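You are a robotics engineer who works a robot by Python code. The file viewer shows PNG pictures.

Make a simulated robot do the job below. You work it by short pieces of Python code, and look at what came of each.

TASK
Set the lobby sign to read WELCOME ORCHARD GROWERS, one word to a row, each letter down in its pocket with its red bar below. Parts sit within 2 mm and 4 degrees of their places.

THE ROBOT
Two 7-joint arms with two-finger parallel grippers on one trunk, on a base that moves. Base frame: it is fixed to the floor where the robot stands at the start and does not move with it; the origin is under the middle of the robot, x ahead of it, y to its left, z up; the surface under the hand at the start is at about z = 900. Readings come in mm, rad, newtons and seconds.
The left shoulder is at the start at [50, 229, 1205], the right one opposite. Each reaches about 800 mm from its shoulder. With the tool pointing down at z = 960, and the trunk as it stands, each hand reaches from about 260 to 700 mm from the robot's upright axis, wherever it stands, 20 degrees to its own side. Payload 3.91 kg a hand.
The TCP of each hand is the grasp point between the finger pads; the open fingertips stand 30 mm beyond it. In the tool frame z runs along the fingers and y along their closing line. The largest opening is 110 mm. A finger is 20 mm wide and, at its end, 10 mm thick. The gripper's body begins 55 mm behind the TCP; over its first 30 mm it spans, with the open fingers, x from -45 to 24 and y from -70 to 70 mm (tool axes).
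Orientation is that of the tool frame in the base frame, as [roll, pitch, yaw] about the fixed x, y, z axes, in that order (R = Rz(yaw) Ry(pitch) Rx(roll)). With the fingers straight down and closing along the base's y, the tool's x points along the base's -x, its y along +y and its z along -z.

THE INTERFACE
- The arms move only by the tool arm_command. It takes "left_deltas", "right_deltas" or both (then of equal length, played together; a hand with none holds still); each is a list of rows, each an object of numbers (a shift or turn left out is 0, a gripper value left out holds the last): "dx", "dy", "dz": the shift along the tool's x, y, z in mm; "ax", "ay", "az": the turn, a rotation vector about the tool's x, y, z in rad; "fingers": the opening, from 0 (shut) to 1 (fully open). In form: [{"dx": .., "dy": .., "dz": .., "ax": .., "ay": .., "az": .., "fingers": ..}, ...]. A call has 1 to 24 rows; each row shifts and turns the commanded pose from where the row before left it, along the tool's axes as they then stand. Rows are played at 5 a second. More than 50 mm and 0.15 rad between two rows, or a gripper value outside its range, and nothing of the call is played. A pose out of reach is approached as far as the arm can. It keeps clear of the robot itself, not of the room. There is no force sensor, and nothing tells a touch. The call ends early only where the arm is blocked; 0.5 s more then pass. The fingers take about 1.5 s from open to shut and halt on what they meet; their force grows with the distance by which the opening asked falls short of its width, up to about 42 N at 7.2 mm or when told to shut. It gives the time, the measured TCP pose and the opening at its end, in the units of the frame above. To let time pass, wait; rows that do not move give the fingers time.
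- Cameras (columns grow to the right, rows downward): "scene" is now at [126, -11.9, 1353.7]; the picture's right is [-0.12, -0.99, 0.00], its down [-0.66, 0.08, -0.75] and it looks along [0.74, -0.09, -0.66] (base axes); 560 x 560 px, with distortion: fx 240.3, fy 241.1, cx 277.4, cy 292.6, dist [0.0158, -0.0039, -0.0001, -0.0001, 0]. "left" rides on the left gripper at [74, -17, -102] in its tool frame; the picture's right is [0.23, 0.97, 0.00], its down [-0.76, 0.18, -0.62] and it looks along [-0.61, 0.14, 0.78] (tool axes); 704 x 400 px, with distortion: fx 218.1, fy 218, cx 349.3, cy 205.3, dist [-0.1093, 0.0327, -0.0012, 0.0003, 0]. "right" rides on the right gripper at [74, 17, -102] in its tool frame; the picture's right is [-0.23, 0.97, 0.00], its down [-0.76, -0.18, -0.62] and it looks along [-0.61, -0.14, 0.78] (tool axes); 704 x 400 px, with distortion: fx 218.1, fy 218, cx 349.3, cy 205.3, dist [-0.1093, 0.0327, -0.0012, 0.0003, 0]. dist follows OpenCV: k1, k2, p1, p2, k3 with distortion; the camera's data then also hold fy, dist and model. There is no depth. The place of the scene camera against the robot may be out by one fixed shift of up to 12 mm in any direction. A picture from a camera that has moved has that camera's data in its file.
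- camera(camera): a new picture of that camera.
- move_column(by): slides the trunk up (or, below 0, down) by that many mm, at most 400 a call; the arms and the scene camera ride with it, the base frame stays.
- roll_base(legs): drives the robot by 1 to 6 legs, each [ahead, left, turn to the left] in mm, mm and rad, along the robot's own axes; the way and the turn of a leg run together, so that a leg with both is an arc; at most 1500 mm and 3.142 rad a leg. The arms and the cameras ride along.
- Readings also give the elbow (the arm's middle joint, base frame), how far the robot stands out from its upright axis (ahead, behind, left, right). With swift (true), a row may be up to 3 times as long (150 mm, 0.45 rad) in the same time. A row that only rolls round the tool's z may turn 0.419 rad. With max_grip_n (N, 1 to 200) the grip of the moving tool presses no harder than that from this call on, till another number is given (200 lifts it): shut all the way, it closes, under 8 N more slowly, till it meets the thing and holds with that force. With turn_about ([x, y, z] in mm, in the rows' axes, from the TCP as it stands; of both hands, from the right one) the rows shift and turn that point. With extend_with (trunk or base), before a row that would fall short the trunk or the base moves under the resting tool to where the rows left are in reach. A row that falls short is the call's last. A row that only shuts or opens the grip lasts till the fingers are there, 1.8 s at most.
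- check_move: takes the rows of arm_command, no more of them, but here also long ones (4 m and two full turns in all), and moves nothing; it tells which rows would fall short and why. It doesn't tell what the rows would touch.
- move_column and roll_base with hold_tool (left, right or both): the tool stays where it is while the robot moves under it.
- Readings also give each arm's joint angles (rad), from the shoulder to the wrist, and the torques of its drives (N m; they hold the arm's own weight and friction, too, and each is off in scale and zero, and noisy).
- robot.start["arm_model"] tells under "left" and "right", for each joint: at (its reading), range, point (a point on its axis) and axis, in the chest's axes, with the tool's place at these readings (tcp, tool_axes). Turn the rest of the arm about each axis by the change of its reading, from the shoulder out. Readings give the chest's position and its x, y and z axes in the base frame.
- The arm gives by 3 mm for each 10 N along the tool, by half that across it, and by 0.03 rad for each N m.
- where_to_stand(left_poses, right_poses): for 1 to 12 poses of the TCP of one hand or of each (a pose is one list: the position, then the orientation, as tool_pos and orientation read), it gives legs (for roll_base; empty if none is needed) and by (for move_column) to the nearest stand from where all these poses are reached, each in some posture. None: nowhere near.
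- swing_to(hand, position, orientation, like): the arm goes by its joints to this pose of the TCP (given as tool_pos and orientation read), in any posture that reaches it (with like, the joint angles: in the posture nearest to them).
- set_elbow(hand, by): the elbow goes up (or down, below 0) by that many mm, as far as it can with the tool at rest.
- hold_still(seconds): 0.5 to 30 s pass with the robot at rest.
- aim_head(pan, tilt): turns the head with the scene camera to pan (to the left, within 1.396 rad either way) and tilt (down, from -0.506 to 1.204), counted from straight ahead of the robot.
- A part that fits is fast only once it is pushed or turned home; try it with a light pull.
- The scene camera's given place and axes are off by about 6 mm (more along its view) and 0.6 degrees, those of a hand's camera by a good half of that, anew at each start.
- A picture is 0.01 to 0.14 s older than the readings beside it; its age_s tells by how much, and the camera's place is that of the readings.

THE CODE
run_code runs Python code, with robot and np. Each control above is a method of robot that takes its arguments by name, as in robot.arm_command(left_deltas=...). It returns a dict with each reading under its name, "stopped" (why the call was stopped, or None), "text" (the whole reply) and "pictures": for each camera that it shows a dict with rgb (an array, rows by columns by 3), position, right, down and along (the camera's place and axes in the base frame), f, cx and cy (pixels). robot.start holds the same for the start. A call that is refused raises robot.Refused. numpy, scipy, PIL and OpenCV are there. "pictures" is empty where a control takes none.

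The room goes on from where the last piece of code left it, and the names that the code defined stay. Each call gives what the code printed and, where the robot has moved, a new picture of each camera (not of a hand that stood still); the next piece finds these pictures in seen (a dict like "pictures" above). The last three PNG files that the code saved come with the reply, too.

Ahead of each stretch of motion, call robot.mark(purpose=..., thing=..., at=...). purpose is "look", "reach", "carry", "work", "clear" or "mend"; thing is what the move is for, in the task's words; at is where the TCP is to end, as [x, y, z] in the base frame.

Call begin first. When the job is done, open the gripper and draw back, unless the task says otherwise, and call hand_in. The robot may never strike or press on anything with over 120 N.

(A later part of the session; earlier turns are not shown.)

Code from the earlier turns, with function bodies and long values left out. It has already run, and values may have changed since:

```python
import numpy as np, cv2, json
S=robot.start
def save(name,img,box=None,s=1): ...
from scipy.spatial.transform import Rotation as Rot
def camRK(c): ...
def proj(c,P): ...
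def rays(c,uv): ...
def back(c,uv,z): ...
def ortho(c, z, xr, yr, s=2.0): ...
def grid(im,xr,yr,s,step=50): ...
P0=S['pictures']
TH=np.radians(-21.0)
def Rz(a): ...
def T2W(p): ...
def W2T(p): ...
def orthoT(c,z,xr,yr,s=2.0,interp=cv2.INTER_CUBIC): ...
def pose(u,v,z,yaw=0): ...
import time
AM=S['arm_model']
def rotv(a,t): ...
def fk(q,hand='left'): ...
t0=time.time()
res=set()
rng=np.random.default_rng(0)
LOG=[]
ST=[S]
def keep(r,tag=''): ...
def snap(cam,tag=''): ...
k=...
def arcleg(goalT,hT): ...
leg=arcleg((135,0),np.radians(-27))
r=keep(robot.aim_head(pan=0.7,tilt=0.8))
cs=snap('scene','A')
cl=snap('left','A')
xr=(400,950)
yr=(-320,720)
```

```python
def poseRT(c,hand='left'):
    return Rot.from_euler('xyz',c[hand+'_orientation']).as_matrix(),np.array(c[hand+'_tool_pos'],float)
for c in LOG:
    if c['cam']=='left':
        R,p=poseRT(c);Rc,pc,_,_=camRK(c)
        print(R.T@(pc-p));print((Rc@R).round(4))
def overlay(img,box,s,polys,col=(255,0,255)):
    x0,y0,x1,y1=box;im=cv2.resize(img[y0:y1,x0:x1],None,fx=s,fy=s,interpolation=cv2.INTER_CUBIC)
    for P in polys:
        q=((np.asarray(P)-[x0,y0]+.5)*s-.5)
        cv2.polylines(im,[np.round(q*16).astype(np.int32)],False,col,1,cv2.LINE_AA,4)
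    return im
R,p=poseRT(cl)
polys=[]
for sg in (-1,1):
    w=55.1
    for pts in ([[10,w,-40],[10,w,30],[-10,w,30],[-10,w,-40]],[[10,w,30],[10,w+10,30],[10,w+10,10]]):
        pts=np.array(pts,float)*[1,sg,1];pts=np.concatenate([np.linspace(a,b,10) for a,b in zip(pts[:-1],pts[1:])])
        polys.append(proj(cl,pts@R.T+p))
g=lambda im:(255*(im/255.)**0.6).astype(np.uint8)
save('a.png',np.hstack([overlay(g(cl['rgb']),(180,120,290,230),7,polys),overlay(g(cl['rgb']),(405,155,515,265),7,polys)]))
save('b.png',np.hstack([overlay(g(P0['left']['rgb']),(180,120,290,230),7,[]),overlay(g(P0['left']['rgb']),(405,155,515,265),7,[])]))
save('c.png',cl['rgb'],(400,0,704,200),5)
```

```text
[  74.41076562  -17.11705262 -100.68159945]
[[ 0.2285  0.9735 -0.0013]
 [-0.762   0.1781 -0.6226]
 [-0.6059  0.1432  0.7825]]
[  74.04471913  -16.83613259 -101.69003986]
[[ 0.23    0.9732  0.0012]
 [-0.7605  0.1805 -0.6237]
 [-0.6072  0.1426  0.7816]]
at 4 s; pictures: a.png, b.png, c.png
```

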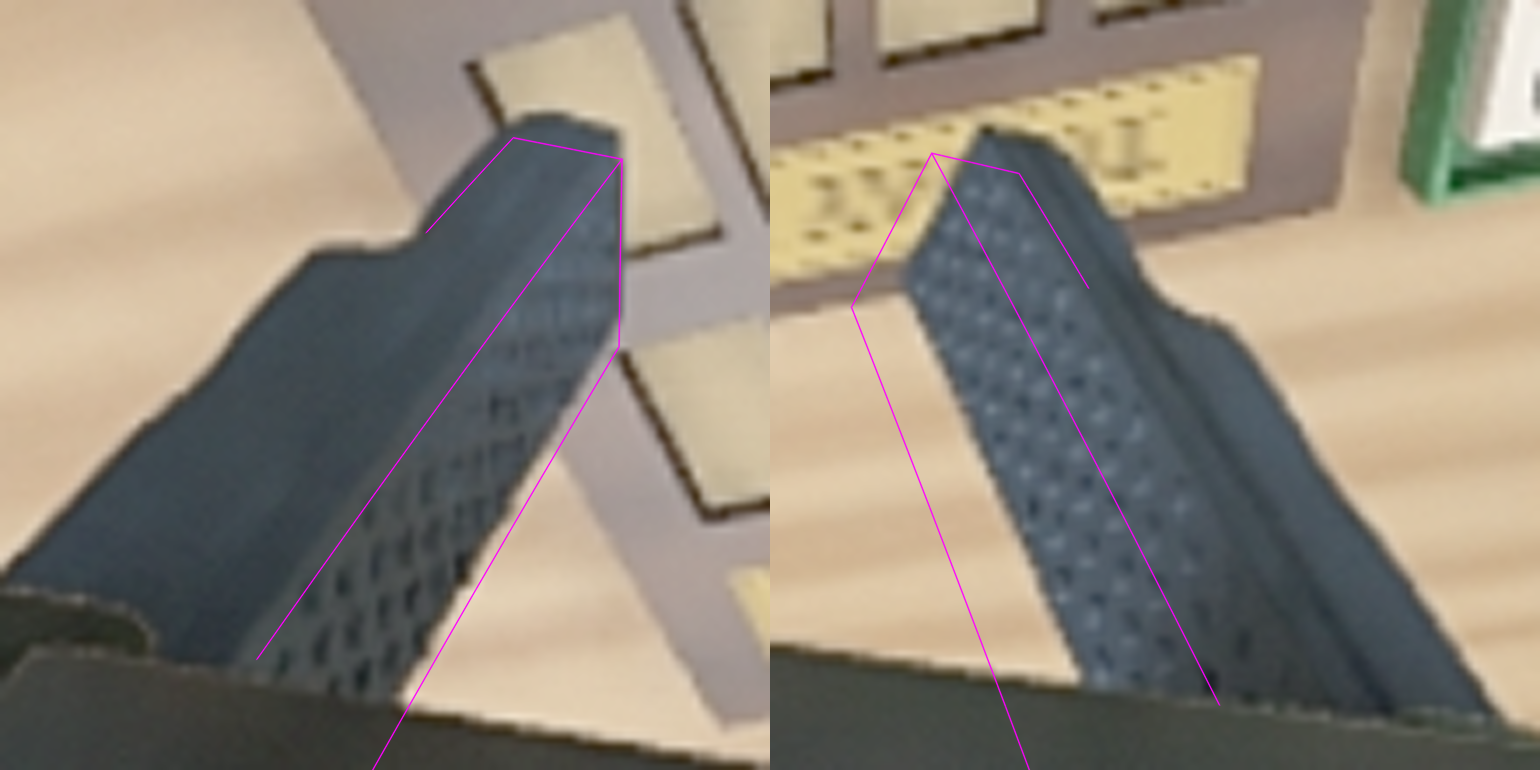

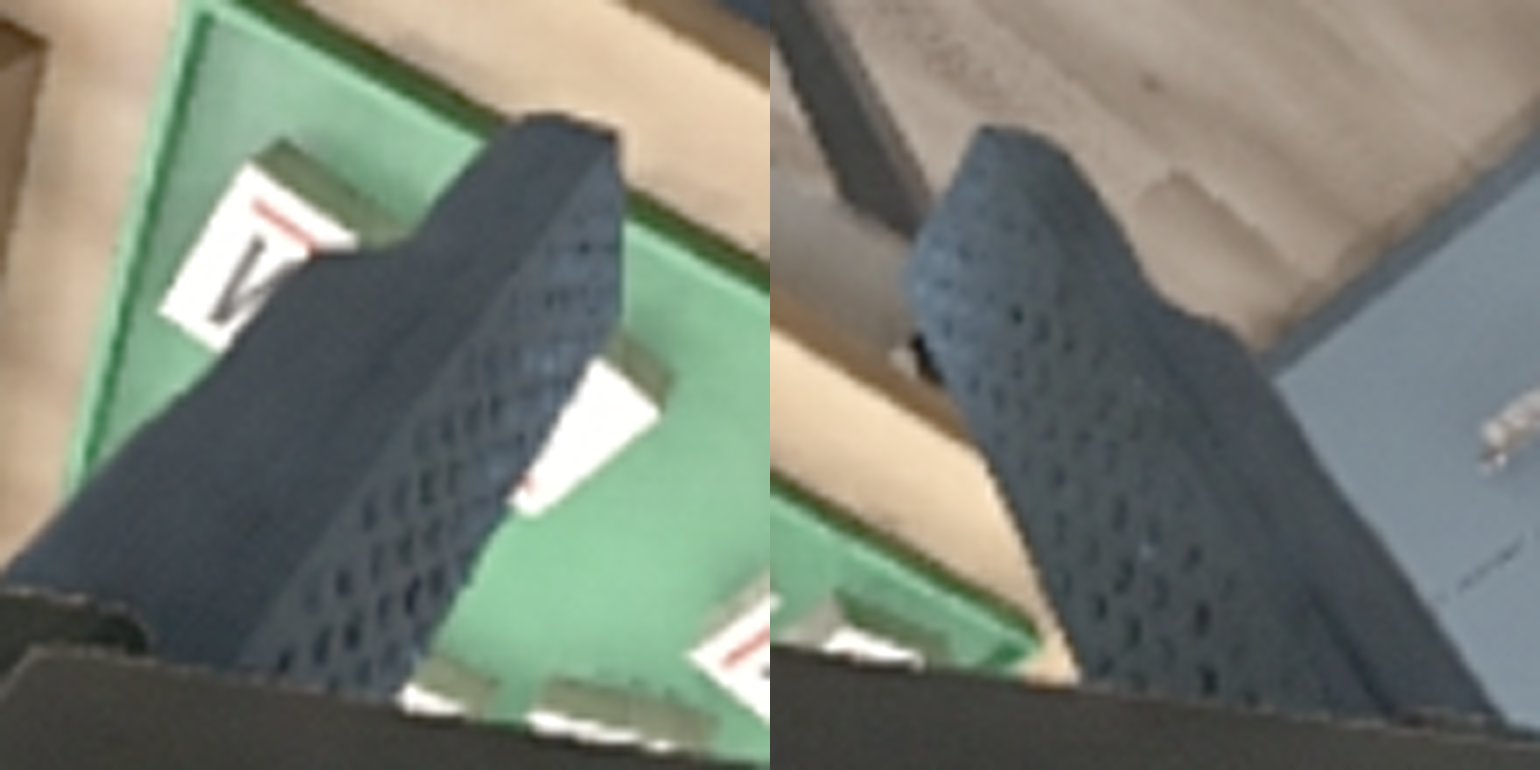

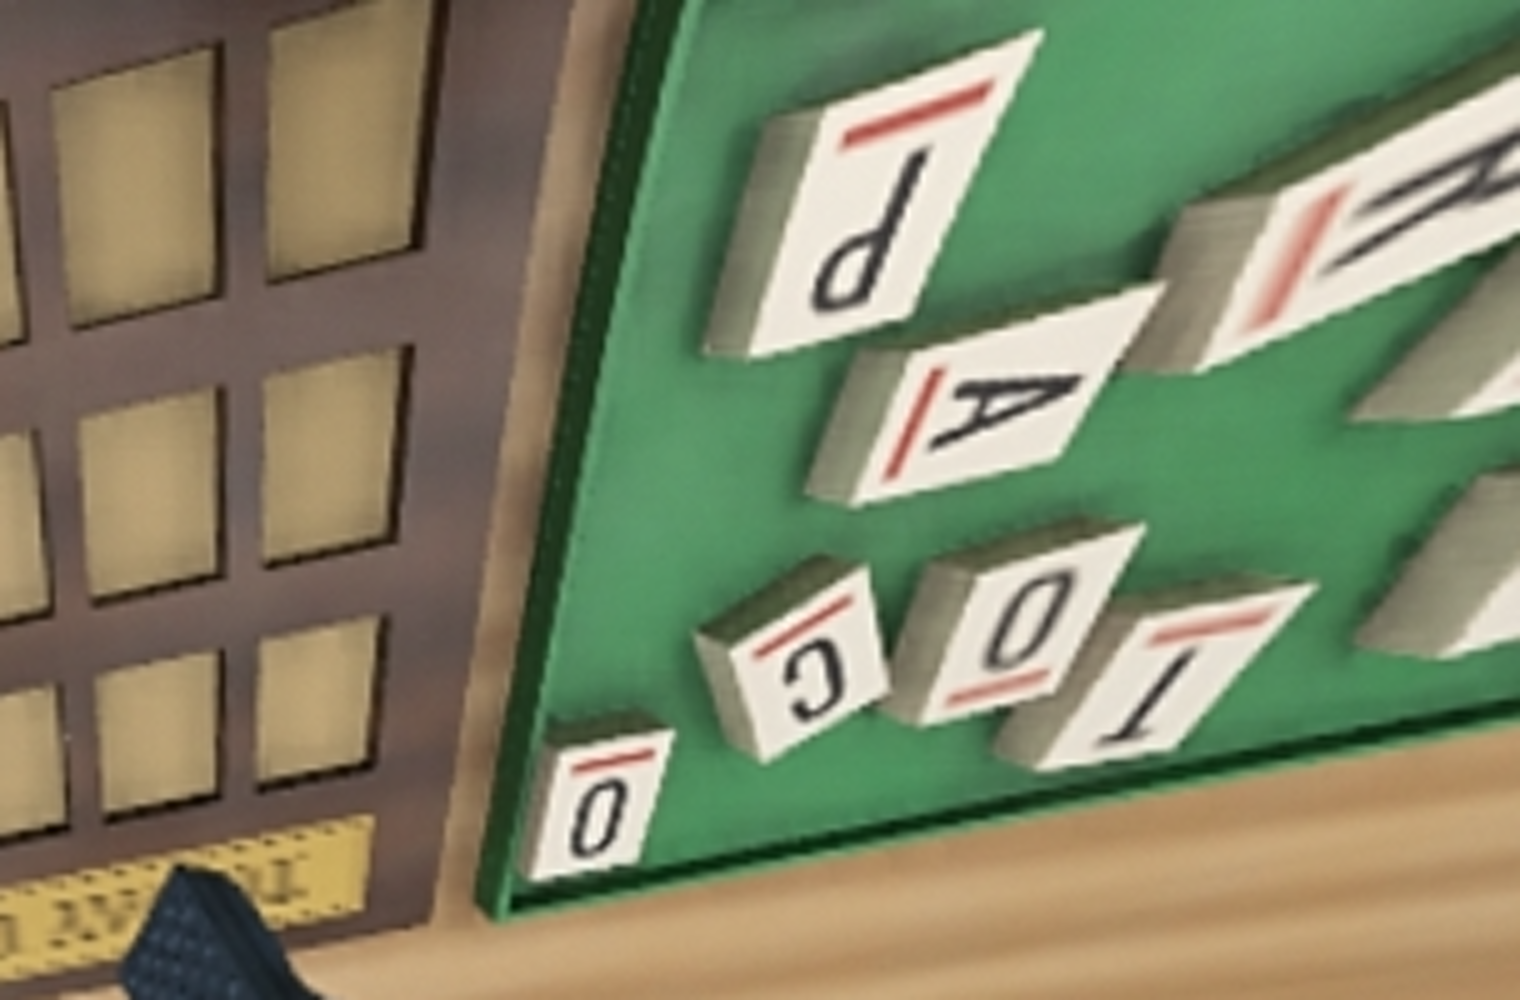

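```python
from scipy.special import ndtr
from scipy.optimize import least_squares
NOM_p=np.array([74.2,-17.0,-101.6]);_R=np.array([[0.2293,0.9733,0.0],[-0.7612,0.1793,-0.6232],[-0.6066,0.1429,0.782]]);U,_,Vt=np.linalg.svd(_R);NOM_R=U@Vt
def toolpose(c):
    # mean of the tool reading and the tool pose implied by the camera reading
    R,p=poseRT(c);Rc,pc,_,_=camRK(c);R2=Rc.T@NOM_R
    Rm=Rot.from_matrix([R,R2]).mean().as_matrix();p2=pc-Rm@NOM_p
    return Rm,(p+p2)/2
G=dict(he=np.zeros(6),fs=1.0,sign=np.array([636.,-45.,927.,0.0]),shape=np.array([69.,46.5,48.,38.,8.]))
def mkcam(c,he=None,dp=None,fs=None):
    he=G['he'] if he is None else he; fs=G['fs'] if fs is None else fs
    if 'tp' not in c: c['tp']=toolpose(c)
    R,p=c['tp']
    dp=c.get('dp',np.zeros(6)) if dp is None else dp
    R=Rot.from_rotvec(dp[3:]).as_matrix()@R;p=p+dp[:3]
    Rc=(R@Rot.from_rotvec(he[3:]).as_matrix()@NOM_R.T).T;pc=p+R@(NOM_p+he[:3])
    return dict(right=Rc[0],down=Rc[1],along=Rc[2],position=pc,f=c['f']*fs,fy=c['fy']*fs,cx=c['cx'],cy=c['cy'],dist=c['dist'],rgb=c['rgb'],R=R,p=p)
def toolcam(c,he=None,fs=None):
    cc=dict(c);cc['tp']=(np.eye(3),np.zeros(3));return mkcam(cc,he,np.zeros(6),fs)
def edge_meas(cam,P,t,n,L,d,rng_=3.0,wallc=None,sigpx=0.6,mask=None):
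    # P edge centre, t along, n from top face to the void. returns offset along n, colours, rms, mm/px
    uv=proj(cam,np.array([P,P+n,P+t]))
    if uv.min()<-1e3:return None
    a=uv[1]-uv[0];b=uv[2]-uv[0];pxmm=abs(a[0]*b[1]-a[1]*b[0])/np.linalg.norm(b)
    pc=cam['position'];H=pc[2]-P[2];w=max(0,(pc-P)@n)*d/(H+d)
    sg=sigpx/pxmm;m=2.2/pxmm
    wide=w>rng_+m+1
    lo=-rng_-m;hi=rng_+m+(0 if wide else w)
    cs_=proj(cam,np.array([P+n*s+t*l for s in(lo,hi) for l in(-L/2,L/2)]))
    h,wd=cam['rgb'].shape[:2]
    x0,y0=np.floor(cs_.min(0)).astype(int);x1,y1=np.ceil(cs_.max(0)).astype(int)
    x0=max(x0,1);y0=max(y0,1);x1=min(x1,wd-2);y1=min(y1,h-2)
    if x1<=x0 or y1<=y0:return None
    if not(2<uv[0,0]<wd-3 and 2<uv[0,1]<h-3):return None
    X,Y=np.meshgrid(np.arange(x0,x1+1),np.arange(y0,y1+1));px=np.c_[X.ravel(),Y.ravel()]
    Q=back(cam,px,P[2])-P;s=Q@n;l=Q@t;ok=(s>lo)&(s<hi)&(abs(l)<L/2)
    if ok.sum()<20:return None
    px=px[ok];s=s[ok];I=cam['rgb'][px[:,1],px[:,0]].astype(float)
    if mask is not None and mask[px[:,1],px[:,0]].any():return None
    def fit(s0):
        A1=ndtr((s-s0)/sg)
        if wide or w*pxmm<0.05:
            A=np.c_[1-A1,A1];C=np.linalg.lstsq(A,I,rcond=None)[0];return ((A@C-I)**2).sum(),(np.array([C[0],C[1],C[1]]))
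        A2=ndtr((s-s0-w)/sg);A=np.c_[1-A1,A1-A2,A2]
        k=np.sqrt(len(s))*0.25
        A_=np.vstack([A,[0,k,0]]);I_=np.vstack([I,k*np.array(wallc)])
        C=np.linalg.lstsq(A_,I_,rcond=None)[0];return ((A_@C-I_)**2).sum(),C
    ss=np.linspace(-rng_,rng_,max(9,int(2*rng_*pxmm/0.35)));e=[fit(x)[0] for x in ss];i=int(np.argmin(e))
    if i in(0,len(ss)-1):return None
    s2=np.linspace(ss[i-1],ss[i+1],9);e=[fit(x) for x in s2];i=int(np.argmin([x[0] for x in e]))
    return dict(s=s2[i],C=e[i][1],rms=np.sqrt(e[i][0]/I.size),pxmm=pxmm,w=w,wide=wide,sse=e[i][0],n=I.size,l=l[ok].mean())
def pocket(r,cn,sign=None,shape=None):
    sign=G['sign'] if sign is None else sign;shape=G['shape'] if shape is None else shape
    Rs=Rz(TH+sign[3]);return T2W(sign[:3])+Rs@np.array([(1-r)*shape[0],(3-cn)*shape[1],0]),Rs
def gripmask(c):
    tc=toolcam(c);m=np.zeros((400,704),np.uint8);w=c['left_width']/2
    for sg in(-1,1):
        for (z0,z1,t1) in((-60,10,21),(0,32,12)):
            pts=np.array([[x,sg*y,z] for x in(-12,12) for y in(w-1.5,w+t1) for z in np.linspace(z0,z1,5)])
            cv2.fillConvexPoly(m,cv2.convexHull(proj(tc,pts).astype(np.int32)),1)
    cv2.fillPoly(m,[np.array([[115,245],[165,198],[200,208],[520,257],[565,315],[640,399],[0,399],[110,300]])],1)
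    return m>0
EDG=[(np.array([1.,0,0]),np.array([0,1.,0]),2,3),(np.array([-1.,0,0]),np.array([0,1.,0]),2,3),(np.array([0,1.,0]),np.array([1.,0,0]),3,2),(np.array([0,-1.,0]),np.array([1.,0,0]),3,2)]
FILLED={}
def sign_meas(c,rng_=3.0,d=None,extra=None):
    cam=mkcam(c);mask=gripmask(c);out=[]
    if extra is not None:mask=mask|extra
    filled=c.setdefault('filled',list(FILLED))
    for (r,cn) in filled:
        P,Rs=pocket(r,cn);pts=np.array([P+Rs@[x,y,z] for x in(-25,25) for y in(-20,20) for z in(0,14)])
        uv=proj(cam,pts)
        if uv.min()>-1e3:
            m=np.zeros((400,704),np.uint8);cv2.fillConvexPoly(m,cv2.convexHull(uv.astype(np.int32)),1);mask=mask|(m>0)
    for r in range(3):
        for cn in range(7):
            if (r,cn) in filled:continue
            P,Rs=pocket(r,cn)
            for k,(o,t,i,j) in enumerate(EDG):
                o_=Rs@o;t_=Rs@t;E=P+o_*G['shape'][i]/2
                m=edge_meas(cam,E,t_,-o_,G['shape'][j]*0.55,G['shape'][4] if d is None else d,rng_,(30,17,10),mask=mask)
                if m is None:continue
                C=m['C'];top=C[0];fl=C[2]
                if not(top[0]>top[1] and 35<top[0]<190 and top[0]>top[2]-8):continue
                if not m['wide'] and not(fl[0]>top[0]+20 and fl[0]>fl[2]+25 and fl[0]>fl[1]):continue
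                if m['wide'] and not fl[0]<top[0]-20:continue
                if m['rms']>14:continue
                m.update(r=r,cn=cn,k=k,uv=proj(cam,E-o_*m['s']+t_*m['l']));out.append(m)
    return out
# finger tip corners (x=+10 / -10) read from the enlarged picture
def px(X,Y,x0,y0):return [x0+(X+.5)/7-.5,y0+(Y+.5)/7-.5]
FT=[([10,-55.1,30],px(619,130,180,120)),([-10,-55.1,30],px(620,318,180,120)),([10,55.1,30],px(982-770,124,405,155)),([-10,55.1,30],px(901-770,275,405,155))]
def fres(he,fs=1):
    tc=toolcam(cl,he,fs);return (proj(tc,np.array([f[0] for f in FT],float))-np.array([f[1] for f in FT])).ravel()
s=least_squares(lambda h:np.r_[fres(h)/0.4,h[:3]/3,h[3:]/0.005],np.zeros(6));G['he']=s.x;print(s.x.round(4),fres(s.x).round(2))
xr=(500,820);yr=(-260,160)
L0=LOG[1]
save('a.png',np.hstack([grid(orthoT(mkcam(c),925,xr,yr,1.8),xr,yr,1.8) for c in(L0,cl)]))
```

```text
[-5.4501e+00 -8.9410e-01  4.2955e+00 -3.1000e-03 -4.6000e-03  1.0100e-02] [ 0.33 -0.86  0.06  0.64  0.04 -0.63 -0.54  1.01]
at 4 s; pictures: a.png
```

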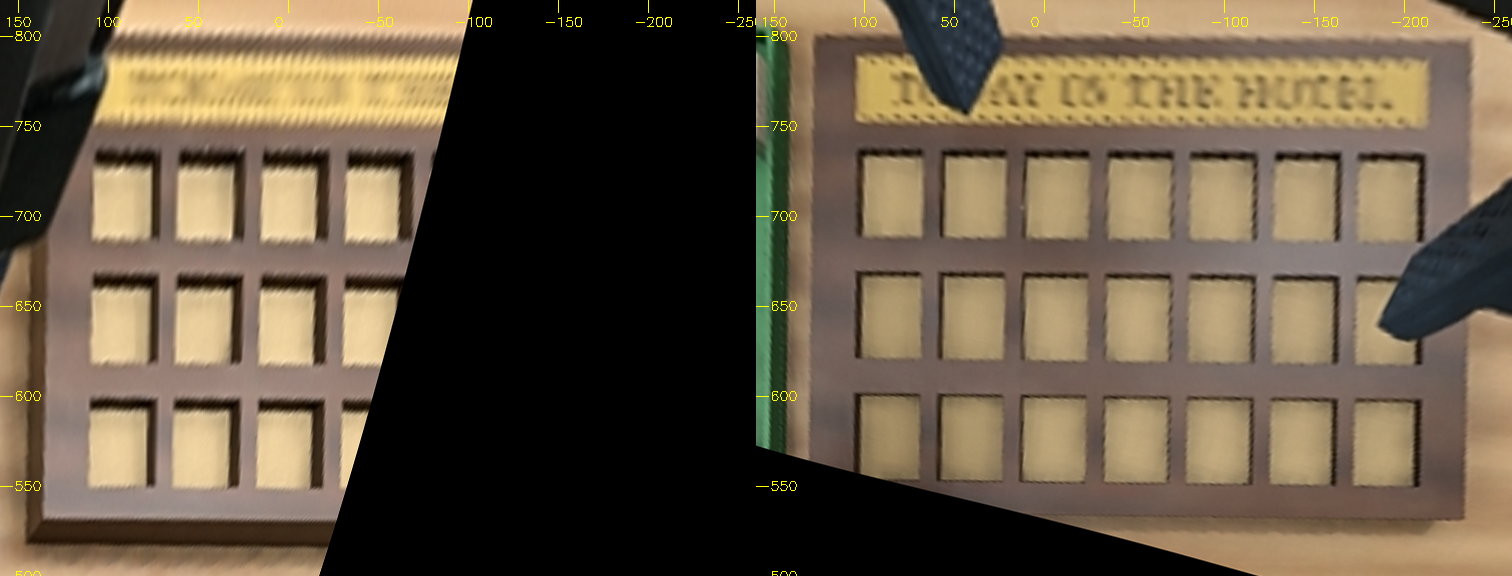

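```python
G['sign']=np.array([643.,-51.,925.,-0.007]);G['shape']=np.array([68.3,46.5,49.,37.,7.])
def line_res(cam,E,t,n,uv):
    # distance (px) of measured pixels from the model lines
    a=proj(cam,E);b=proj(cam,E+t)-a;b/=np.linalg.norm(b,axis=1,keepdims=True);d=uv-a
    return d[:,0]*b[:,1]-d[:,1]*b[:,0]
def pack_sign(ms):
    if not ms:return None
    return dict(r=np.array([m['r'] for m in ms]),cn=np.array([m['cn'] for m in ms]),k=np.array([m['k'] for m in ms]),uv=np.array([m['uv'] for m in ms]),l=np.array([m['l'] for m in ms]))
EO=np.array([e[0] for e in EDG]);ET=np.array([e[1] for e in EDG]);EI=np.array([e[2] for e in EDG])
def sign_res(cam,M,sign,shape):
    Rs=Rz(TH+sign[3]);loc=np.c_[(1-M['r'])*shape[0],(3-M['cn'])*shape[1],0*M['r']]+EO[M['k']]*shape[EI[M['k']]][:,None]/2+ET[M['k']]*M['l'][:,None]
    E=T2W(sign[:3])+loc@Rs.T
    return line_res(cam,E,ET[M['k']]@Rs.T,None,M['uv'])
def soft(r,c=1.5): return np.sign(r)*np.sqrt(2*c*c*(np.sqrt(1+(r/c)**2)-1))
def BA(views,fsig=0.4,fssig=1e-4,verbose=True):
    x0=np.r_[G['he'],G['fs'],G['sign'],G['shape'][:4],np.concatenate([c.get('dp',np.zeros(6)) for c in views])]
    def f(x):
        he=x[:6];fs=x[6];sign=x[7:11];shape=x[11:15];R=[he[:3]/4,he[3:]/0.006,[(fs-1)/fssig],fres(he,fs)/fsig]
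        for i,c in enumerate(views):
            dp=x[15+6*i:21+6*i];R+=[dp[:3]/0.45,dp[3:]/0.001]
            if c.get('SM') is not None:R.append(soft(sign_res(mkcam(c,he,dp,fs),c['SM'],sign,shape)/0.25))
        return np.concatenate(R)
    s=least_squares(f,x0,x_scale='jac');x=s.x
    G['he']=x[:6];G['fs']=x[6];G['sign']=x[7:11];G['shape']=np.r_[x[11:15],G['shape'][4]]
    for i,c in enumerate(views):c['dp']=x[15+6*i:21+6*i]
    if verbose:
        sd=np.sqrt(np.diag(np.linalg.inv(s.jac.T@s.jac)))
        print('he',x[:7].round(4),'\n sd',sd[:7].round(4),'\nsign',x[7:15].round(4),'\n sd',sd[7:15].round(3),'fres',fres(G['he'],G['fs']).round(1))
        for c in views:
            if c.get('SM') is not None:
                r=sign_res(mkcam(c),c['SM'],G['sign'],G['shape']);print(c['tag'],len(r),r.std().round(2),c['dp'].round(4))
np.set_printoptions(suppress=True,linewidth=160)
V=[L0,cl]
for it in range(2):
    for c in V:c['SM']=pack_sign(sign_meas(c,3.5 if it==0 else 2))
    BA(V,fsig=1.0)
for d in [5,6,7,8,9,10]:
    ms=[m for m in sign_meas(L0,2,d) if m['k'] in(0,3)];print(d,len(ms),np.mean([m['rms'] for m in ms]).round(2),np.mean([m['s'] for m in ms]).round(2))
```

```text
he [-6.4828 -1.5981  3.6409 -0.0059  0.0039  0.0063  1.    ] 
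 sd [0.5288 0.3884 0.8091 0.0012 0.0016 0.0018 0.0001] 
sign [643.521  -51.1092 920.8857  -0.0088  68.7784  47.071   48.5877  36.9916] 
 sd [0.857 0.63  1.211 0.002 0.179 0.106 0.158 0.118] fres [ 0.5 -1.   0.1  0.6 -0.2 -0.5 -0.7  1.2]
start 34 0.16 [-0.0188 -0.0051  0.0303 -0.     -0.0001 -0.0005]
A 78 0.15 [ 0.0188  0.005  -0.0303  0.0003  0.      0.0005]
he [-6.442  -1.6429  3.6757 -0.0062  0.0035  0.0062  1.    ] 
 sd [0.5256 0.3856 0.8087 0.0012 0.0016 0.0017 0.0001] 
sign [643.6113 -51.1209 920.7065  -0.0086  68.8161  47.0907  48.6579  37.0328] 
 sd [0.857 0.63  1.203 0.002 0.173 0.103 0.151 0.117] fres [ 0.5 -1.   0.1  0.6 -0.2 -0.5 -0.7  1.2]
start 41 0.13 [-0.0166 -0.0045  0.0017  0.     -0.0002 -0.0006]
A 78 0.13 [ 0.0166  0.0045 -0.0016  0.0003  0.0001  0.0005]
5 11 11.44 0.94
6 20 8.79 0.31
7 19 7.92 -0.17
8 15 8.34 -0.29
9 13 8.28 -0.26
10 12 7.83 -0.19
at 4 s; pictures: none, as the robot has not moved
```

```python
def Rtool(psi): return Rz(TH+psi)@np.diag([-1.,1,-1])
def psi_of(R): return np.arctan2(-R[1,0],-R[0,0])-TH
def wrap(a): return (a+np.pi)%(2*np.pi)-np.pi
R_,p_=toolpose(cl)
CMD=dict(p=W2T(p_),psi=psi_of(R_),R=Rtool(psi_of(R_)))   # commanded pose, table axes
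print(CMD)
def rows_from(way,fing=None):
    # way: list of (u,v,z,psi)
    p=T2W(CMD['p']);R=CMD['R'];rows=[]
    for i,w in enumerate(way):
        p2=T2W(w[:3]);R2=Rtool(w[3]);d=R.T@(p2-p);a=Rot.from_matrix(R.T@R2).as_rotvec()
        row=dict(zip(['dx','dy','dz','ax','ay','az'],[round(float(x),5) for x in np.r_[d,a]]))
        if fing is not None:
            f=fing[i] if isinstance(fing,list) else fing
            if f is not None:row['fingers']=float(f)/110
        rows.append(row);p=p2;R=R2
    return rows
def go(way,fing=None,check=True,**kw):
    rows=rows_from(way,fing)
    for k in range(0,len(rows),24):
        part=rows[k:k+24]
        r=keep(robot.arm_command(left_deltas=part,**kw))
        w=way[min(k+24,len(rows))-1];CMD.update(p=np.array(w[:3],float),psi=w[3],R=Rtool(w[3]))
        R,p=poseRT(r);e=W2T(p)-CMD['p'];er=Rot.from_matrix(R@CMD['R'].T).as_rotvec()
        print('t',r['time_s'],'at',W2T(p).round(1),'err',e.round(1),W2T(er).round(4),'w',r['left_width'],'q',np.round(r['left_joint angles'],2),'zc',r['chest position'][2],r['stopped'] or '')
        if r['stopped']: print(r['text']);raise RuntimeError('stopped')
    return r
def prof(n,ramp=(0.3,0.7)):
    w=np.ones(n)
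    for i,x in enumerate(ramp):
        if i<n: w[i]=min(w[i],x);w[n-1-i]=min(w[n-1-i],x)
    return np.cumsum(w)/w.sum()
def line(goal,start=None,vmax=46,wmax=0.147,ramp=(0.3,0.7)):
    s0=np.r_[CMD['p'],CMD['psi']] if start is None else np.array(start,float);g=np.array(goal,float)
    for n in range(1,60):
        s=prof(n,ramp);m=np.diff(np.r_[0,s]).max()
        if m*np.linalg.norm(g[:3]-s0[:3])<=vmax and m*abs(g[3]-s0[3])<=wmax:break
    return [s0+(g-s0)*x for x in s]
def chk(way,fing=None):
    rows=rows_from(way,fing)
    if len(rows)>24: rows=rows_from([way[int(round(i))] for i in np.linspace(0,len(way)-1,24)])
    t=robot.check_move(left_deltas=rows)['text'];return t
w1=line([585,345,1065,np.radians(65)]);w2=line([575,412,1000,np.radians(82)],w1[-1]);w3=line([575,412,945,np.radians(82)],w2[-1])
print(len(w1),len(w2));print(chk(w1+w2+w3))
```

```text
{'p': array([ 625.57123348,  -60.56438095, 1122.65733086]), 'psi': np.float64(-0.4757276811232854), 'R': array([[-0.66578806,  0.74614091,  0.        ],
       [ 0.74614091,  0.66578806,  0.        ],
       [ 0.        ,  0.        , -1.        ]])}
13 4
every row is in reach
at 4 s; pictures: scene
```

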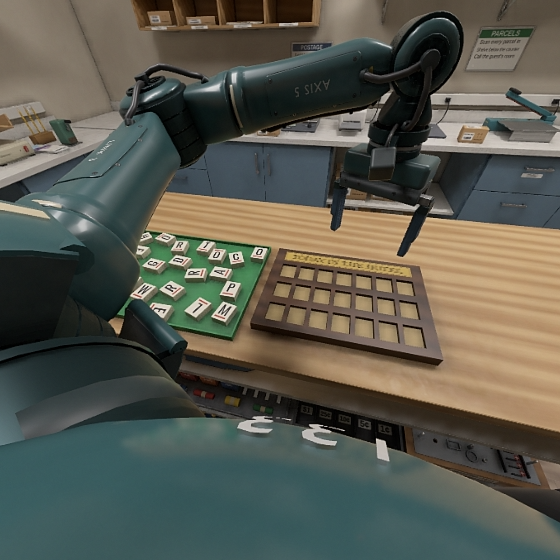

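```python
def mark(p,thing,at): robot.mark(purpose=p,thing=thing,at=[round(float(x),1) for x in T2W(at[:3])])
mark('reach','letter W',[575,412,945])
w1=line([590,360,1065,np.radians(70)])
r=go(w1,56)
c1=snap('left','in1')
xr=(470,830);yr=(130,680)
save('a.png',grid(orthoT(mkcam(c1),922,xr,yr,2.6),xr,yr,2.6))
```

```text
t 7.7 at [ 587.2  357.9 1065.9] err [-2.8 -2.1  0.9] [0.0002 0.0006 0.0024] w 56.3 q [ 1.75  1.98 -1.52  2.03 -1.54  1.79 -1.39] zc 1205.8
at 8 s; pictures: scene, left, a.png
```

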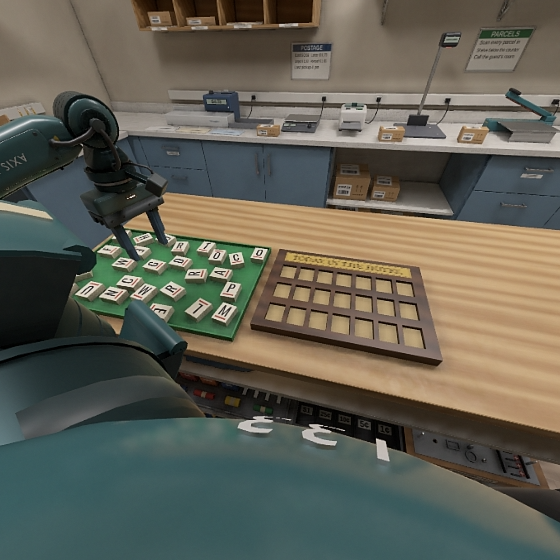

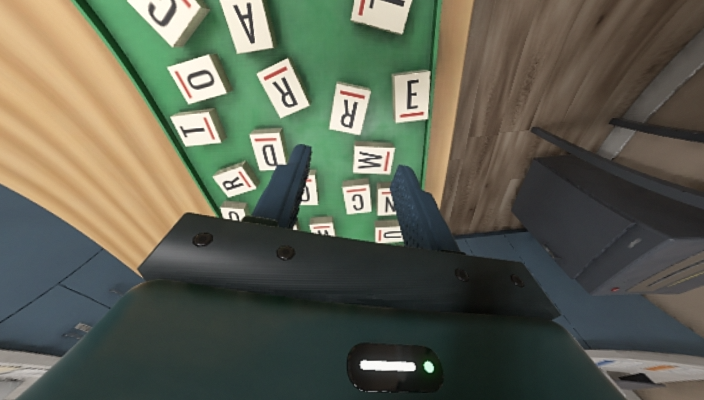

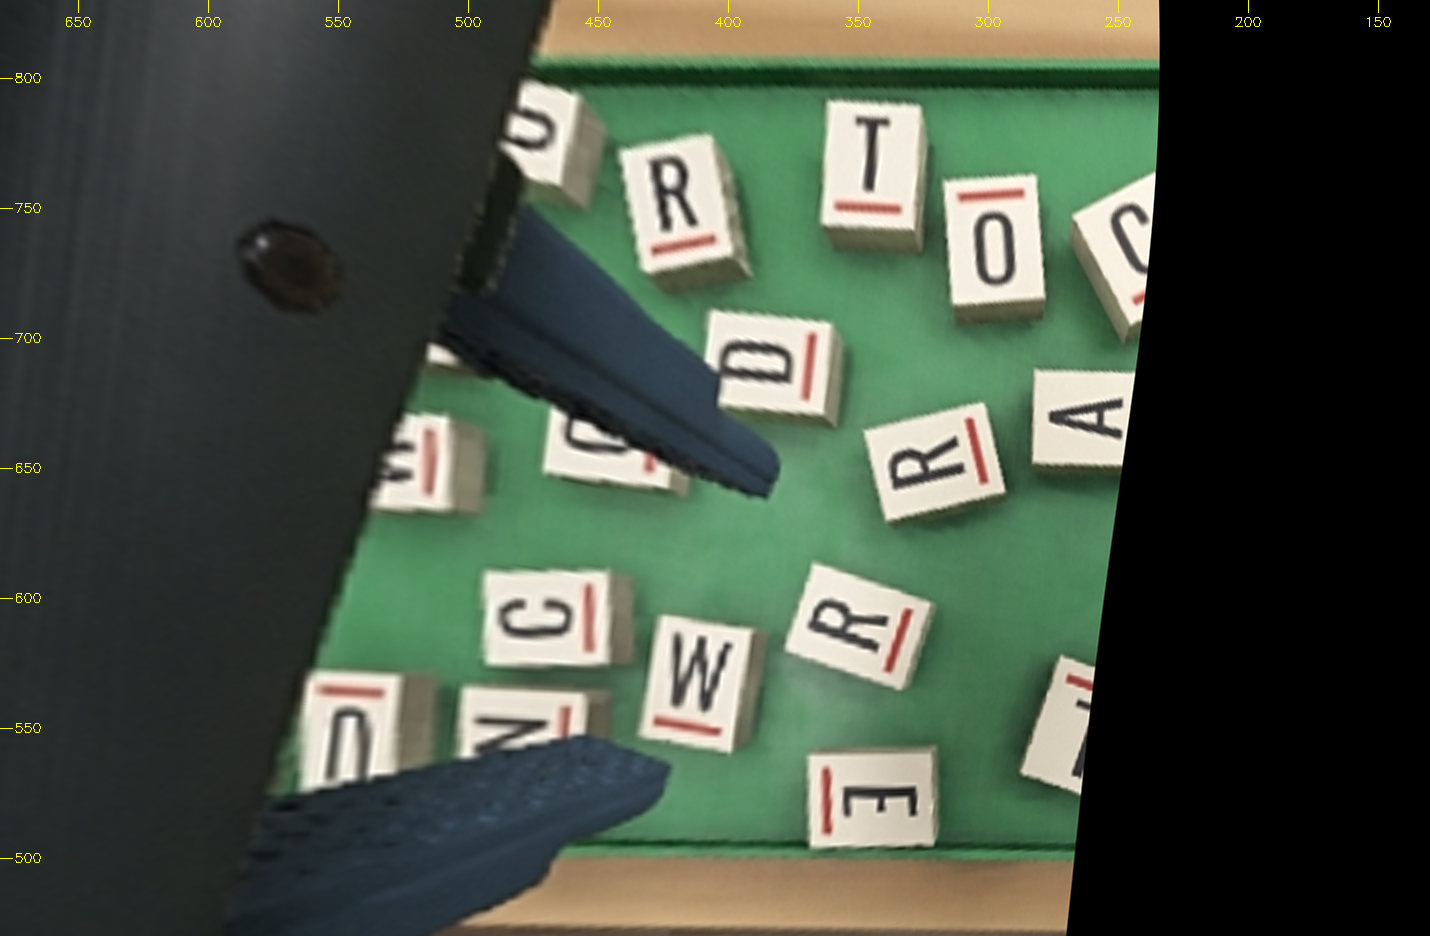

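```python
rr=robot.camera(camera='left');print(rr.keys());print(rr['text'])
print(r['text'])
print(W2T(c1['position']),W2T(seen['left']['position']),W2T(rr['pictures']['left']['position']),W2T(c1['tp'][1]),W2T(c1['left_tool_pos']))
TS=dict(z=922.,a=47.,b=35.5,th=16.)
# name: u,v,phi(deg; direction of the letter's top from +u, ccw)
T0={'W1':(567,412,-9),'R1':(589,350,70),'E1':(522,346,-90),'C1':(592,470,90),'R2':(652,321,103),'D':(690,384,84),'R3':(751,419,10),'T':(767,344,-2),'O1':(737,298,184),'A':(669,260,90),'C2':(735,238,28),'O2':(770,189,0),'P':(617,208,-2),'N':(547,478,88),'U':(548,546,178),'G':(663,445,80),'M':(552,198,-10),'L':(548,263,160)}
TILES={k:np.array([v[0],v[1],np.radians(v[2])]) for k,v in T0.items()}
def tile_frame(t,z=None):
    return T2W([t[0],t[1],TS['z'] if z is None else z]),Rz(TH+t[2])
def tile_meas(cam,P,Rt,mask,rng_=2.5,parts=(-0.22,0.22),frac=0.36):
    out=[]
    for k,(o,t,i,j) in enumerate(EDG):
        sz={2:TS['a'],3:TS['b']};o_=Rt@o;t_=Rt@t
        for pp in parts:
            E=P+o_*sz[i]/2+t_*pp*sz[j]
            # start a little outside so that the red bar stays out of the window
            cam2=cam
            m=edge_meas2(cam2,E,t_,o_,sz[j]*frac,rng_,mask)
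            if m is None:continue
            m.update(k=k,uv=proj(cam,E+o_*m['s']),l=pp*sz[j]);out.append(m)
    return out
def edge_meas2(cam,E,t,n,L,rng_,mask):
    uv=proj(cam,np.array([E,E+n,E+t]))
    if uv.min()<-1e3:return None
    a=uv[1]-uv[0];b=uv[2]-uv[0];pxmm=abs(a[0]*b[1]-a[1]*b[0])/np.linalg.norm(b)
    if pxmm<0.3:return None
    m=2.0/pxmm;s=np.arange(-rng_-m,rng_+m,0.1/pxmm);l=np.linspace(-L/2,L/2,15)
    uv=proj(cam,E+s[:,None,None]*n+l[None,:,None]*t).astype(np.float32)
    if uv[...,0].min()<1 or uv[...,0].max()>702 or uv[...,1].min()<1 or uv[...,1].max()>398:return None
    if mask is not None and mask[uv[...,1].round().astype(int),uv[...,0].round().astype(int)].any():return None
    if 'f32' not in cam:cam['f32']=cam['rgb'].astype(np.float32)
    I=cv2.remap(cam['f32'],uv[...,0],uv[...,1],cv2.INTER_CUBIC).mean(1)
    y=I[:,0]*0.4+I[:,1]*0.3+I[:,2]*0.3
    from scipy.ndimage import gaussian_filter1d
    g=-gaussian_filter1d(y,4,order=1)*10
    ok=(abs(s)<rng_)
    # first strong fall from a white inside
    cand=[i for i in range(16,len(s)-16) if ok[i] and g[i]>=g[i-1] and g[i]>g[i+1] and g[i]>12 and I[i-15].min()>150 and I[i-15].max()-I[i-15].min()<45 and I[i-15,0]>=I[i-15,1]-3]
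    cand=[i for i in cand if not(I[i+12,0]>I[i+12,1]+35 and I[i+12,1]>60 and abs(I[i+12,1]-I[i+12,2])<12)]
    if not cand:return None
    i=max(cand,key=lambda i:y[i-15]+0.3*g[i]);d=(g[i-1]-g[i+1])/(2*(g[i-1]-2*g[i]+g[i+1]))
    return dict(s=s[i]+d*(s[1]-s[0]),g=g[i],pxmm=pxmm,cin=I[i-15],cout=I[i+15])
def pack_t(ms): return dict(k=np.array([m['k'] for m in ms]),uv=np.array([m['uv'] for m in ms]),l=np.array([m['l'] for m in ms]))
def tile_res(cam,M,P,Rt,a,b):
    sz=np.array([0,0,a,b]);E=P+(EO[M['k']]*sz[EI[M['k']]][:,None]/2+ET[M['k']]*M['l'][:,None])@Rt.T
    return line_res(cam,E,ET[M['k']]@Rt.T,None,M['uv'])
def fit_tile(c,t,rngs=(5,2),z=None,mask=None):
    cam=mkcam(c);mask=gripmask(c) if mask is None else mask;t=np.array(t,float)
    for rg in rngs:
        ms=tile_meas(cam,*tile_frame(t,z),mask,rg)
        ks={m['k'] for m in ms}
        if len(ms)<4 or not(ks&{0,1}) or not(ks&{2,3}):return None
        M=pack_t(ms)
        s=least_squares(lambda x:soft(tile_res(cam,M,*tile_frame(x,z),TS['a'],TS['b'])/0.3),t,x_scale=[1,1,.05]);t=s.x
    return t,M,tile_res(cam,M,*tile_frame(t,z),TS['a'],TS['b'])
def draw_tiles(im,xr,yr,s,tiles,col=(255,0,255)):
    for k,t in tiles.items():
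        pts=np.array([t[0],t[1],0])+np.array([[1,1,0],[1,-1,0],[-1,-1,0],[-1,1,0]])*[TS['a']/2,TS['b']/2,0]@Rz(t[2]).T
        q=np.c_[(yr[1]-pts[:,1])*s-.5,(xr[1]-pts[:,0])*s-.5]
        cv2.polylines(im,[np.round(q*16).astype(np.int32)],True,col,1,cv2.LINE_AA,4);cv2.putText(im,k,tuple(q[0].astype(int)),0,.5,(255,255,0),1)
    return im
for c in(L0,cl,c1):
    c['TM']={}
    for k,t in TILES.items():
        o=fit_tile(c,t,(6,2.5))
        if o is not None:
            print(c['tag'],k,o[0][:2].round(1),np.degrees(o[0][2]).round(1),len(o[2]),o[2].std().round(2))
            if len(o[2])>=5 and o[2].std()<0.6:c['TM'][k]=o[1];TILES[k]=o[0]
```

```text
dict_keys(['stopped', 'text', 'taken', 'pictures'])
taken
time_s: 7.7
left_tool_pos: [676.5, 123.7, 1065.9]
left_orientation: [3.141, 0.0, -2.284]
left_width: 56.3
left_joint angles: [1.747, 1.981, -1.52, 2.028, -1.539, 1.792, -1.393]
left_joint torques: [1.49, -3.86, 4.57, -0.54, -0.01, -0.04, 0.15]
left_elbow: [479.7, 337.4, 1191.0]
right_tool_pos: [295.8, -427.0, 1194.4]
right_orientation: [3.14, 0.001, 2.297]
right_width: 109.8
right_joint angles: [1.998, 0.632, -1.52, 1.829, -1.154, 1.766, -1.89]
right_joint torques: [11.52, -0.04, 5.08, -2.69, -0.01, -0.02, -0.1]
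right_elbow: [22.9, -525.8, 1317.0]
left joints allow a turn about the tool's z of: [1.571, -4.363]
trunk travel left (down, up): [-425.0, 78.0]
robot x, y, heading: [123.4, -48.1, -0.847]
stands out: [443.0, 295.0, 580.0, 455.0]
chest position: [125.4, -48.1, 1205.8]
chest axes: [[0.6661, -0.7459, 0.0], [0.7459, 0.6661, 0.0], [0.0, 0.0, 1.0]]
head pan, tilt: [0.7, 0.799]
[ 579.61347167  282.90534364 1166.6       ] [ 579.61347167  282.90534364 1166.6       ] [ 579.61347167  282.90534364 1166.6       ] [ 588.03647196  358.17121222 1065.43344361] [ 587.23704317  357.91981663 1065.9       ]
start R1 [587. 348.] 71.8 4 0.02
start E1 [521.  343.5] -88.5 8 0.34
A T [766.7 342.6] -3.0 8 0.31
A O1 [738.1 295.2] 184.3 8 0.26
A A [669.5 256.5] 88.9 8 0.31
A C2 [734.6 238. ] 28.1 8 0.23
A O2 [768.3 182.8] -0.8 8 0.25
A P [618.7 210.5] -0.0 8 0.28
in1 W1 [567.6 412.5] -10.2 6 0.22
in1 R1 [589.1 350.1] 71.1 8 0.23
in1 E1 [522.2 345. ] -89.1 8 0.16
in1 C1 [592.2 469.8] 90.3 8 0.19
in1 R2 [652.5 320.4] 103.7 8 0.29
in1 R3 [752.4 419.7] 10.6 4 0.03
in1 T [766.5 345. ] -3.1 8 0.27
in1 O1 [737.7 297.6] 184.1 8 0.33
in1 A [669.1 259.1] 88.7 4 0.2
at 8 s; pictures: none, as the robot has not moved
```

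```python
def fpolys(c,hw=9.5):
    tc=toolcam(c);w=c['left_width']/2;polys=[]
    for sg in (-1,1):
        for pts in ([[hw,w,-40],[hw,w,30],[-hw,w,30],[-hw,w,-40]],[[hw,w,30],[hw,w+10,30],[hw,w+10,10]]):
            pts=np.array(pts,float)*[1,sg,1];pts=np.concatenate([np.linspace(a,b,10) for a,b in zip(pts[:-1],pts[1:])])
            polys.append(proj(tc,pts))
    return polys
save('a.png',np.hstack([overlay(g(c1['rgb']),(240,130,350,240),7,[]),overlay(g(c1['rgb']),(360,145,470,255),7,[])]))
save('b.png',np.hstack([overlay(g(c1['rgb']),(240,130,350,240),7,fpolys(c1)),overlay(g(c1['rgb']),(360,145,470,255),7,fpolys(c1))]))
```

```text
at 8 s; pictures: a.png, b.png
```

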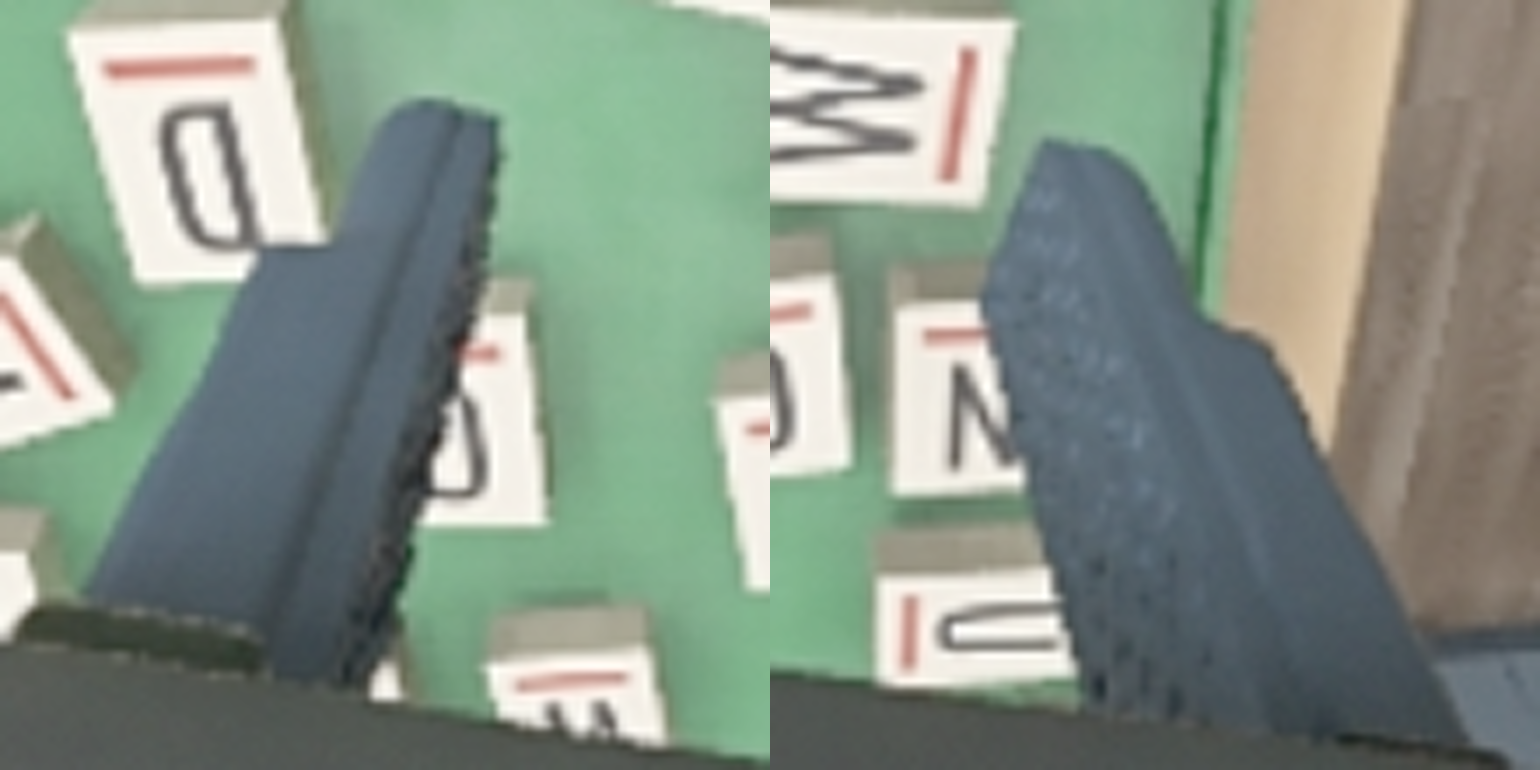

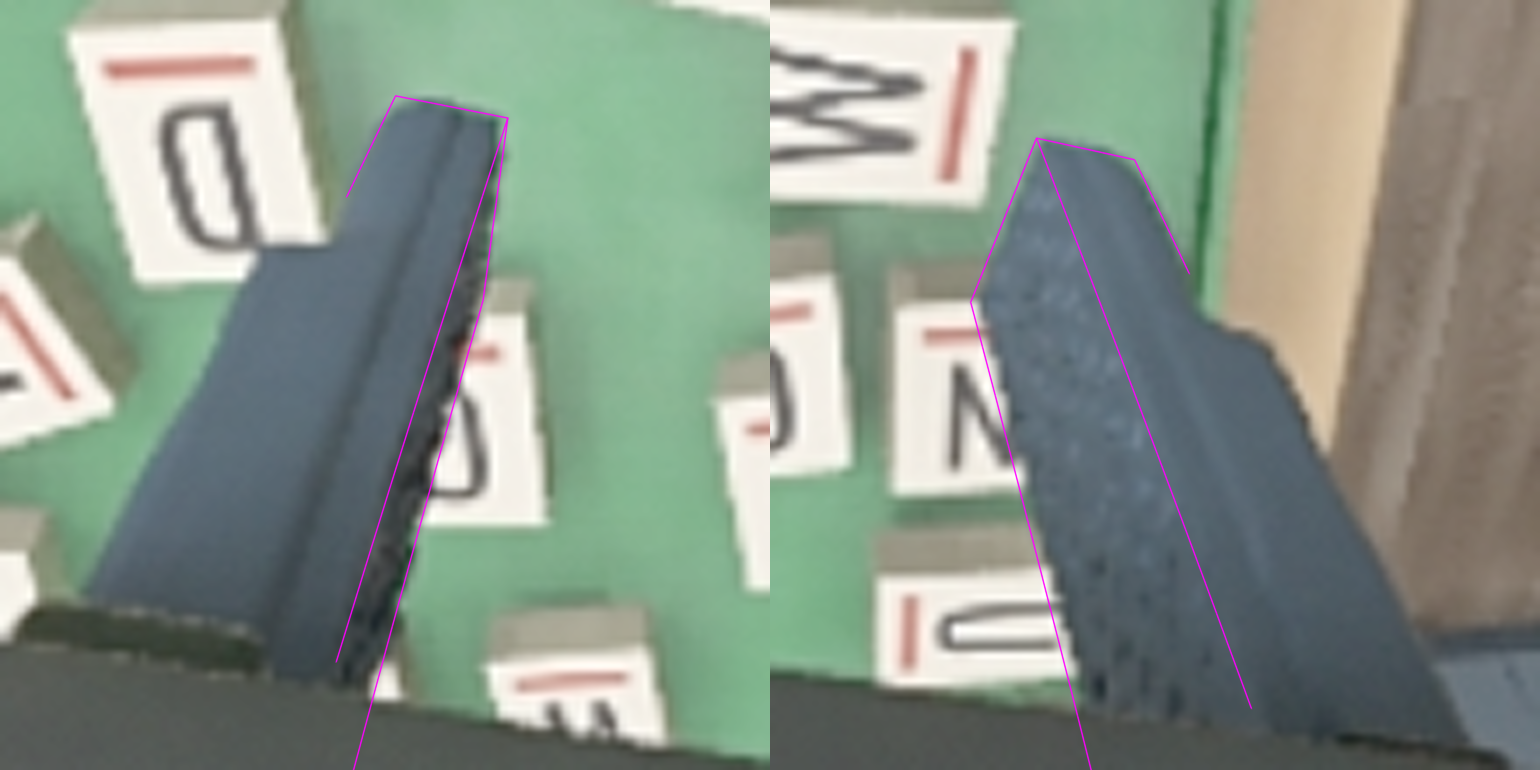

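```python
FT=[(1,-1,110.0,px(619,130,180,120)),(-1,-1,110.0,px(620,318,180,120)),(1,1,110.0,px(982-770,124,405,155)),(-1,1,110.0,px(901-770,275,405,155)),
    (1,-1,56.0,px(499,115,240,130)),(1,1,56.0,px(1043-770,137,360,145)),(-1,1,56.0,px(978-770,293,360,145))]
G['fg']=np.array([9.5,1.0,30.])  # pad half width, extra half gap, tip z
def fres(he,fs=1,fg=None):
    fg=G['fg'] if fg is None else fg
    tc=toolcam(cl,he,fs);return (proj(tc,np.array([[f[0]*fg[0],f[1]*(f[2]/2+fg[1]),fg[2]] for f in FT],float))-np.array([f[3] for f in FT])).ravel()
from scipy.sparse import lil_matrix
def BA(views,fsig=0.4,fssig=1e-4,verbose=True,psig=0.6,rsig=0.001):
    names=sorted({k for c in views for k in c.get('TM',{})});n0=21;n1=n0+3*len(names)
    x0=np.r_[G['he'],G['fs'],G['sign'],G['shape'][:4],G['fg'],TS['z'],TS['a'],TS['b'],np.array([TILES0.get(k,TILES[k]) for k in names]).ravel(),np.concatenate([c.get('dp',np.zeros(6)) for c in views])]
    def f(x,sp=False):
        he=x[:6];fs=x[6];sign=x[7:11];shape=x[11:15];fg=x[15:18]
        R=[np.r_[he[:3]/4,he[3:]/0.006,(fs-1)/fssig,(fg-[9.5,1,30])/[1,2,0.4],fres(he,fs,fg)/fsig]];dep=[list(range(n0))]
        for i,c in enumerate(views):
            dp=x[n1+6*i:n1+6+6*i];di=list(range(n1+6*i,n1+6+6*i));R.append(np.r_[dp[:3]/psig,dp[3:]/rsig]);dep.append(di);cam=mkcam(c,he,dp,fs)
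            if c.get('SM') is not None:R.append(soft(sign_res(cam,c['SM'],sign,shape)/0.25));dep.append(list(range(15))+di)
            for k,M in c.get('TM',{}).items():
                j=n0+3*names.index(k);R.append(soft(tile_res(cam,M,*tile_frame(x[j:j+3],x[18]),x[19],x[20])/0.3));dep.append(list(range(7))+[18,19,20,j,j+1,j+2]+di)
        if sp:
            A=lil_matrix((sum(len(r) for r in R),len(x)));o=0
            for r,d in zip(R,dep):A[o:o+len(r),d]=1;o+=len(r)
            return A
        return np.concatenate(R)
    from scipy.optimize._numdiff import approx_derivative,group_columns
    A=f(x0,True).tocsc();grp=group_columns(A)
    s=least_squares(f,x0,jac=lambda x:approx_derivative(f,x,method='2-point',abs_step=1e-6,sparsity=(A,grp)).toarray(),x_scale='jac',max_nfev=15);x=s.x
    G['he']=x[:6];G['fs']=x[6];G['sign']=x[7:11];G['shape']=np.r_[x[11:15],G['shape'][4]];G['fg']=x[15:18];TS.update(z=x[18],a=x[19],b=x[20])
    for j,k in enumerate(names):TILES[k]=x[n0+3*j:n0+3*j+3]
    for i,c in enumerate(views):c['dp']=x[n1+6*i:n1+6+6*i]
    if verbose:
        sd=np.sqrt(np.diag(np.linalg.inv(s.jac.T@s.jac)))
        print('he',x[:7].round(4),'\n sd',sd[:7].round(4),'\nsign',x[7:15].round(4),'\n sd',sd[7:15].round(3),'\nfg,tile',x[15:21].round(2),sd[15:21].round(2),'fres',fres(G['he'],G['fs']).round(1))
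        for c in views[-8:]:
            cam=mkcam(c);r=[np.zeros(0)]
            if c.get('SM') is not None:r.append(sign_res(cam,c['SM'],G['sign'],G['shape']))
            for k,M in c.get('TM',{}).items():r.append(tile_res(cam,M,*tile_frame(TILES[k]),TS['a'],TS['b']))
            r=np.concatenate(r);print(c['tag'],len(r),r.std().round(2),c['dp'].round(4))
TILES0={}
V=[L0,cl,c1]
BA(V)
def meas_tiles(c,rngs=(4,2),verbose=False,names=None):
    c['TM']={};pres=c.setdefault('present',[k for k in TILES if k not in GONE])
    for k in (names or pres):
        o=fit_tile(c,TILES[k],rngs)
        if o is not None and len(o[2])>=5 and o[2].std()<0.6:
            c['TM'][k]=o[1]
            if verbose:print(k,o[0][:2].round(1),np.degrees(o[0][2]).round(1),'d',(o[0]-TILES[k])[:2].round(1),len(o[2]),o[2].std().round(2))
GONE=set()
for c in V:meas_tiles(c)
BA(V);print([list(c['TM']) for c in V])
save('a.png',draw_tiles(grid(orthoT(mkcam(c1),TS['z'],xr,yr,2.6),xr,yr,2.6),xr,yr,2.6,TILES))
```

```text
he [-5.2622 -1.9651  1.083  -0.0068  0.0031  0.0078  1.    ] 
 sd [0.4979 0.249  0.8797 0.0011 0.0014 0.0014 0.0001] 
sign [642.5115 -51.2565 923.1781  -0.0103  68.7923  47.0616  48.641   37.0094] 
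 sd [0.775 0.589 1.302 0.002 0.176 0.112 0.153 0.122] 
fg,tile [  9.48   1.4   29.99 923.34  48.07  36.07] [0.13 0.29 0.4  1.23 0.16 0.13] fres [ 0.2 -0.3 -0.2 -0.6 -0.2 -0.   0.1  0.   0.1  0.1 -0.1  0.1 -0.   0.8]
start 49 0.14 [ 0.4584  0.5943  0.0693  0.0002 -0.0004 -0.0002]
A 126 0.12 [-0.0763 -0.2087 -0.3334 -0.0001  0.0005  0.0004]
in1 54 0.11 [-0.3821 -0.3856  0.2642 -0.      0.0004  0.0002]
he [-5.2579 -1.9704  1.0841 -0.0068  0.003   0.0078  1.    ] 
 sd [0.4979 0.2489 0.8797 0.0011 0.0014 0.0014 0.0001] 
sign [642.5193 -51.2516 923.1714  -0.0103  68.793   47.0613  48.6413  37.0092] 
 sd [0.775 0.588 1.302 0.002 0.176 0.112 0.153 0.122] 
fg,tile [  9.48   1.4   29.99 923.34  48.08  36.08] [0.13 0.29 0.4  1.23 0.16 0.13] fres [ 0.2 -0.3 -0.2 -0.6 -0.2 -0.   0.1  0.   0.1  0.1 -0.1  0.1  0.   0.8]
start 49 0.14 [ 0.4552  0.5936  0.0673  0.0002 -0.0004 -0.0002]
A 125 0.12 [-0.0761 -0.2086 -0.3434 -0.0001  0.0005  0.0004]
in1 59 0.1 [-0.3791 -0.385   0.2761 -0.      0.0004  0.0002]
[['E1'], ['T', 'O1', 'A', 'C2', 'O2', 'P'], ['W1', 'R1', 'E1', 'C1', 'R2', 'R3', 'T', 'O1']]
at 8 s; pictures: a.png
```

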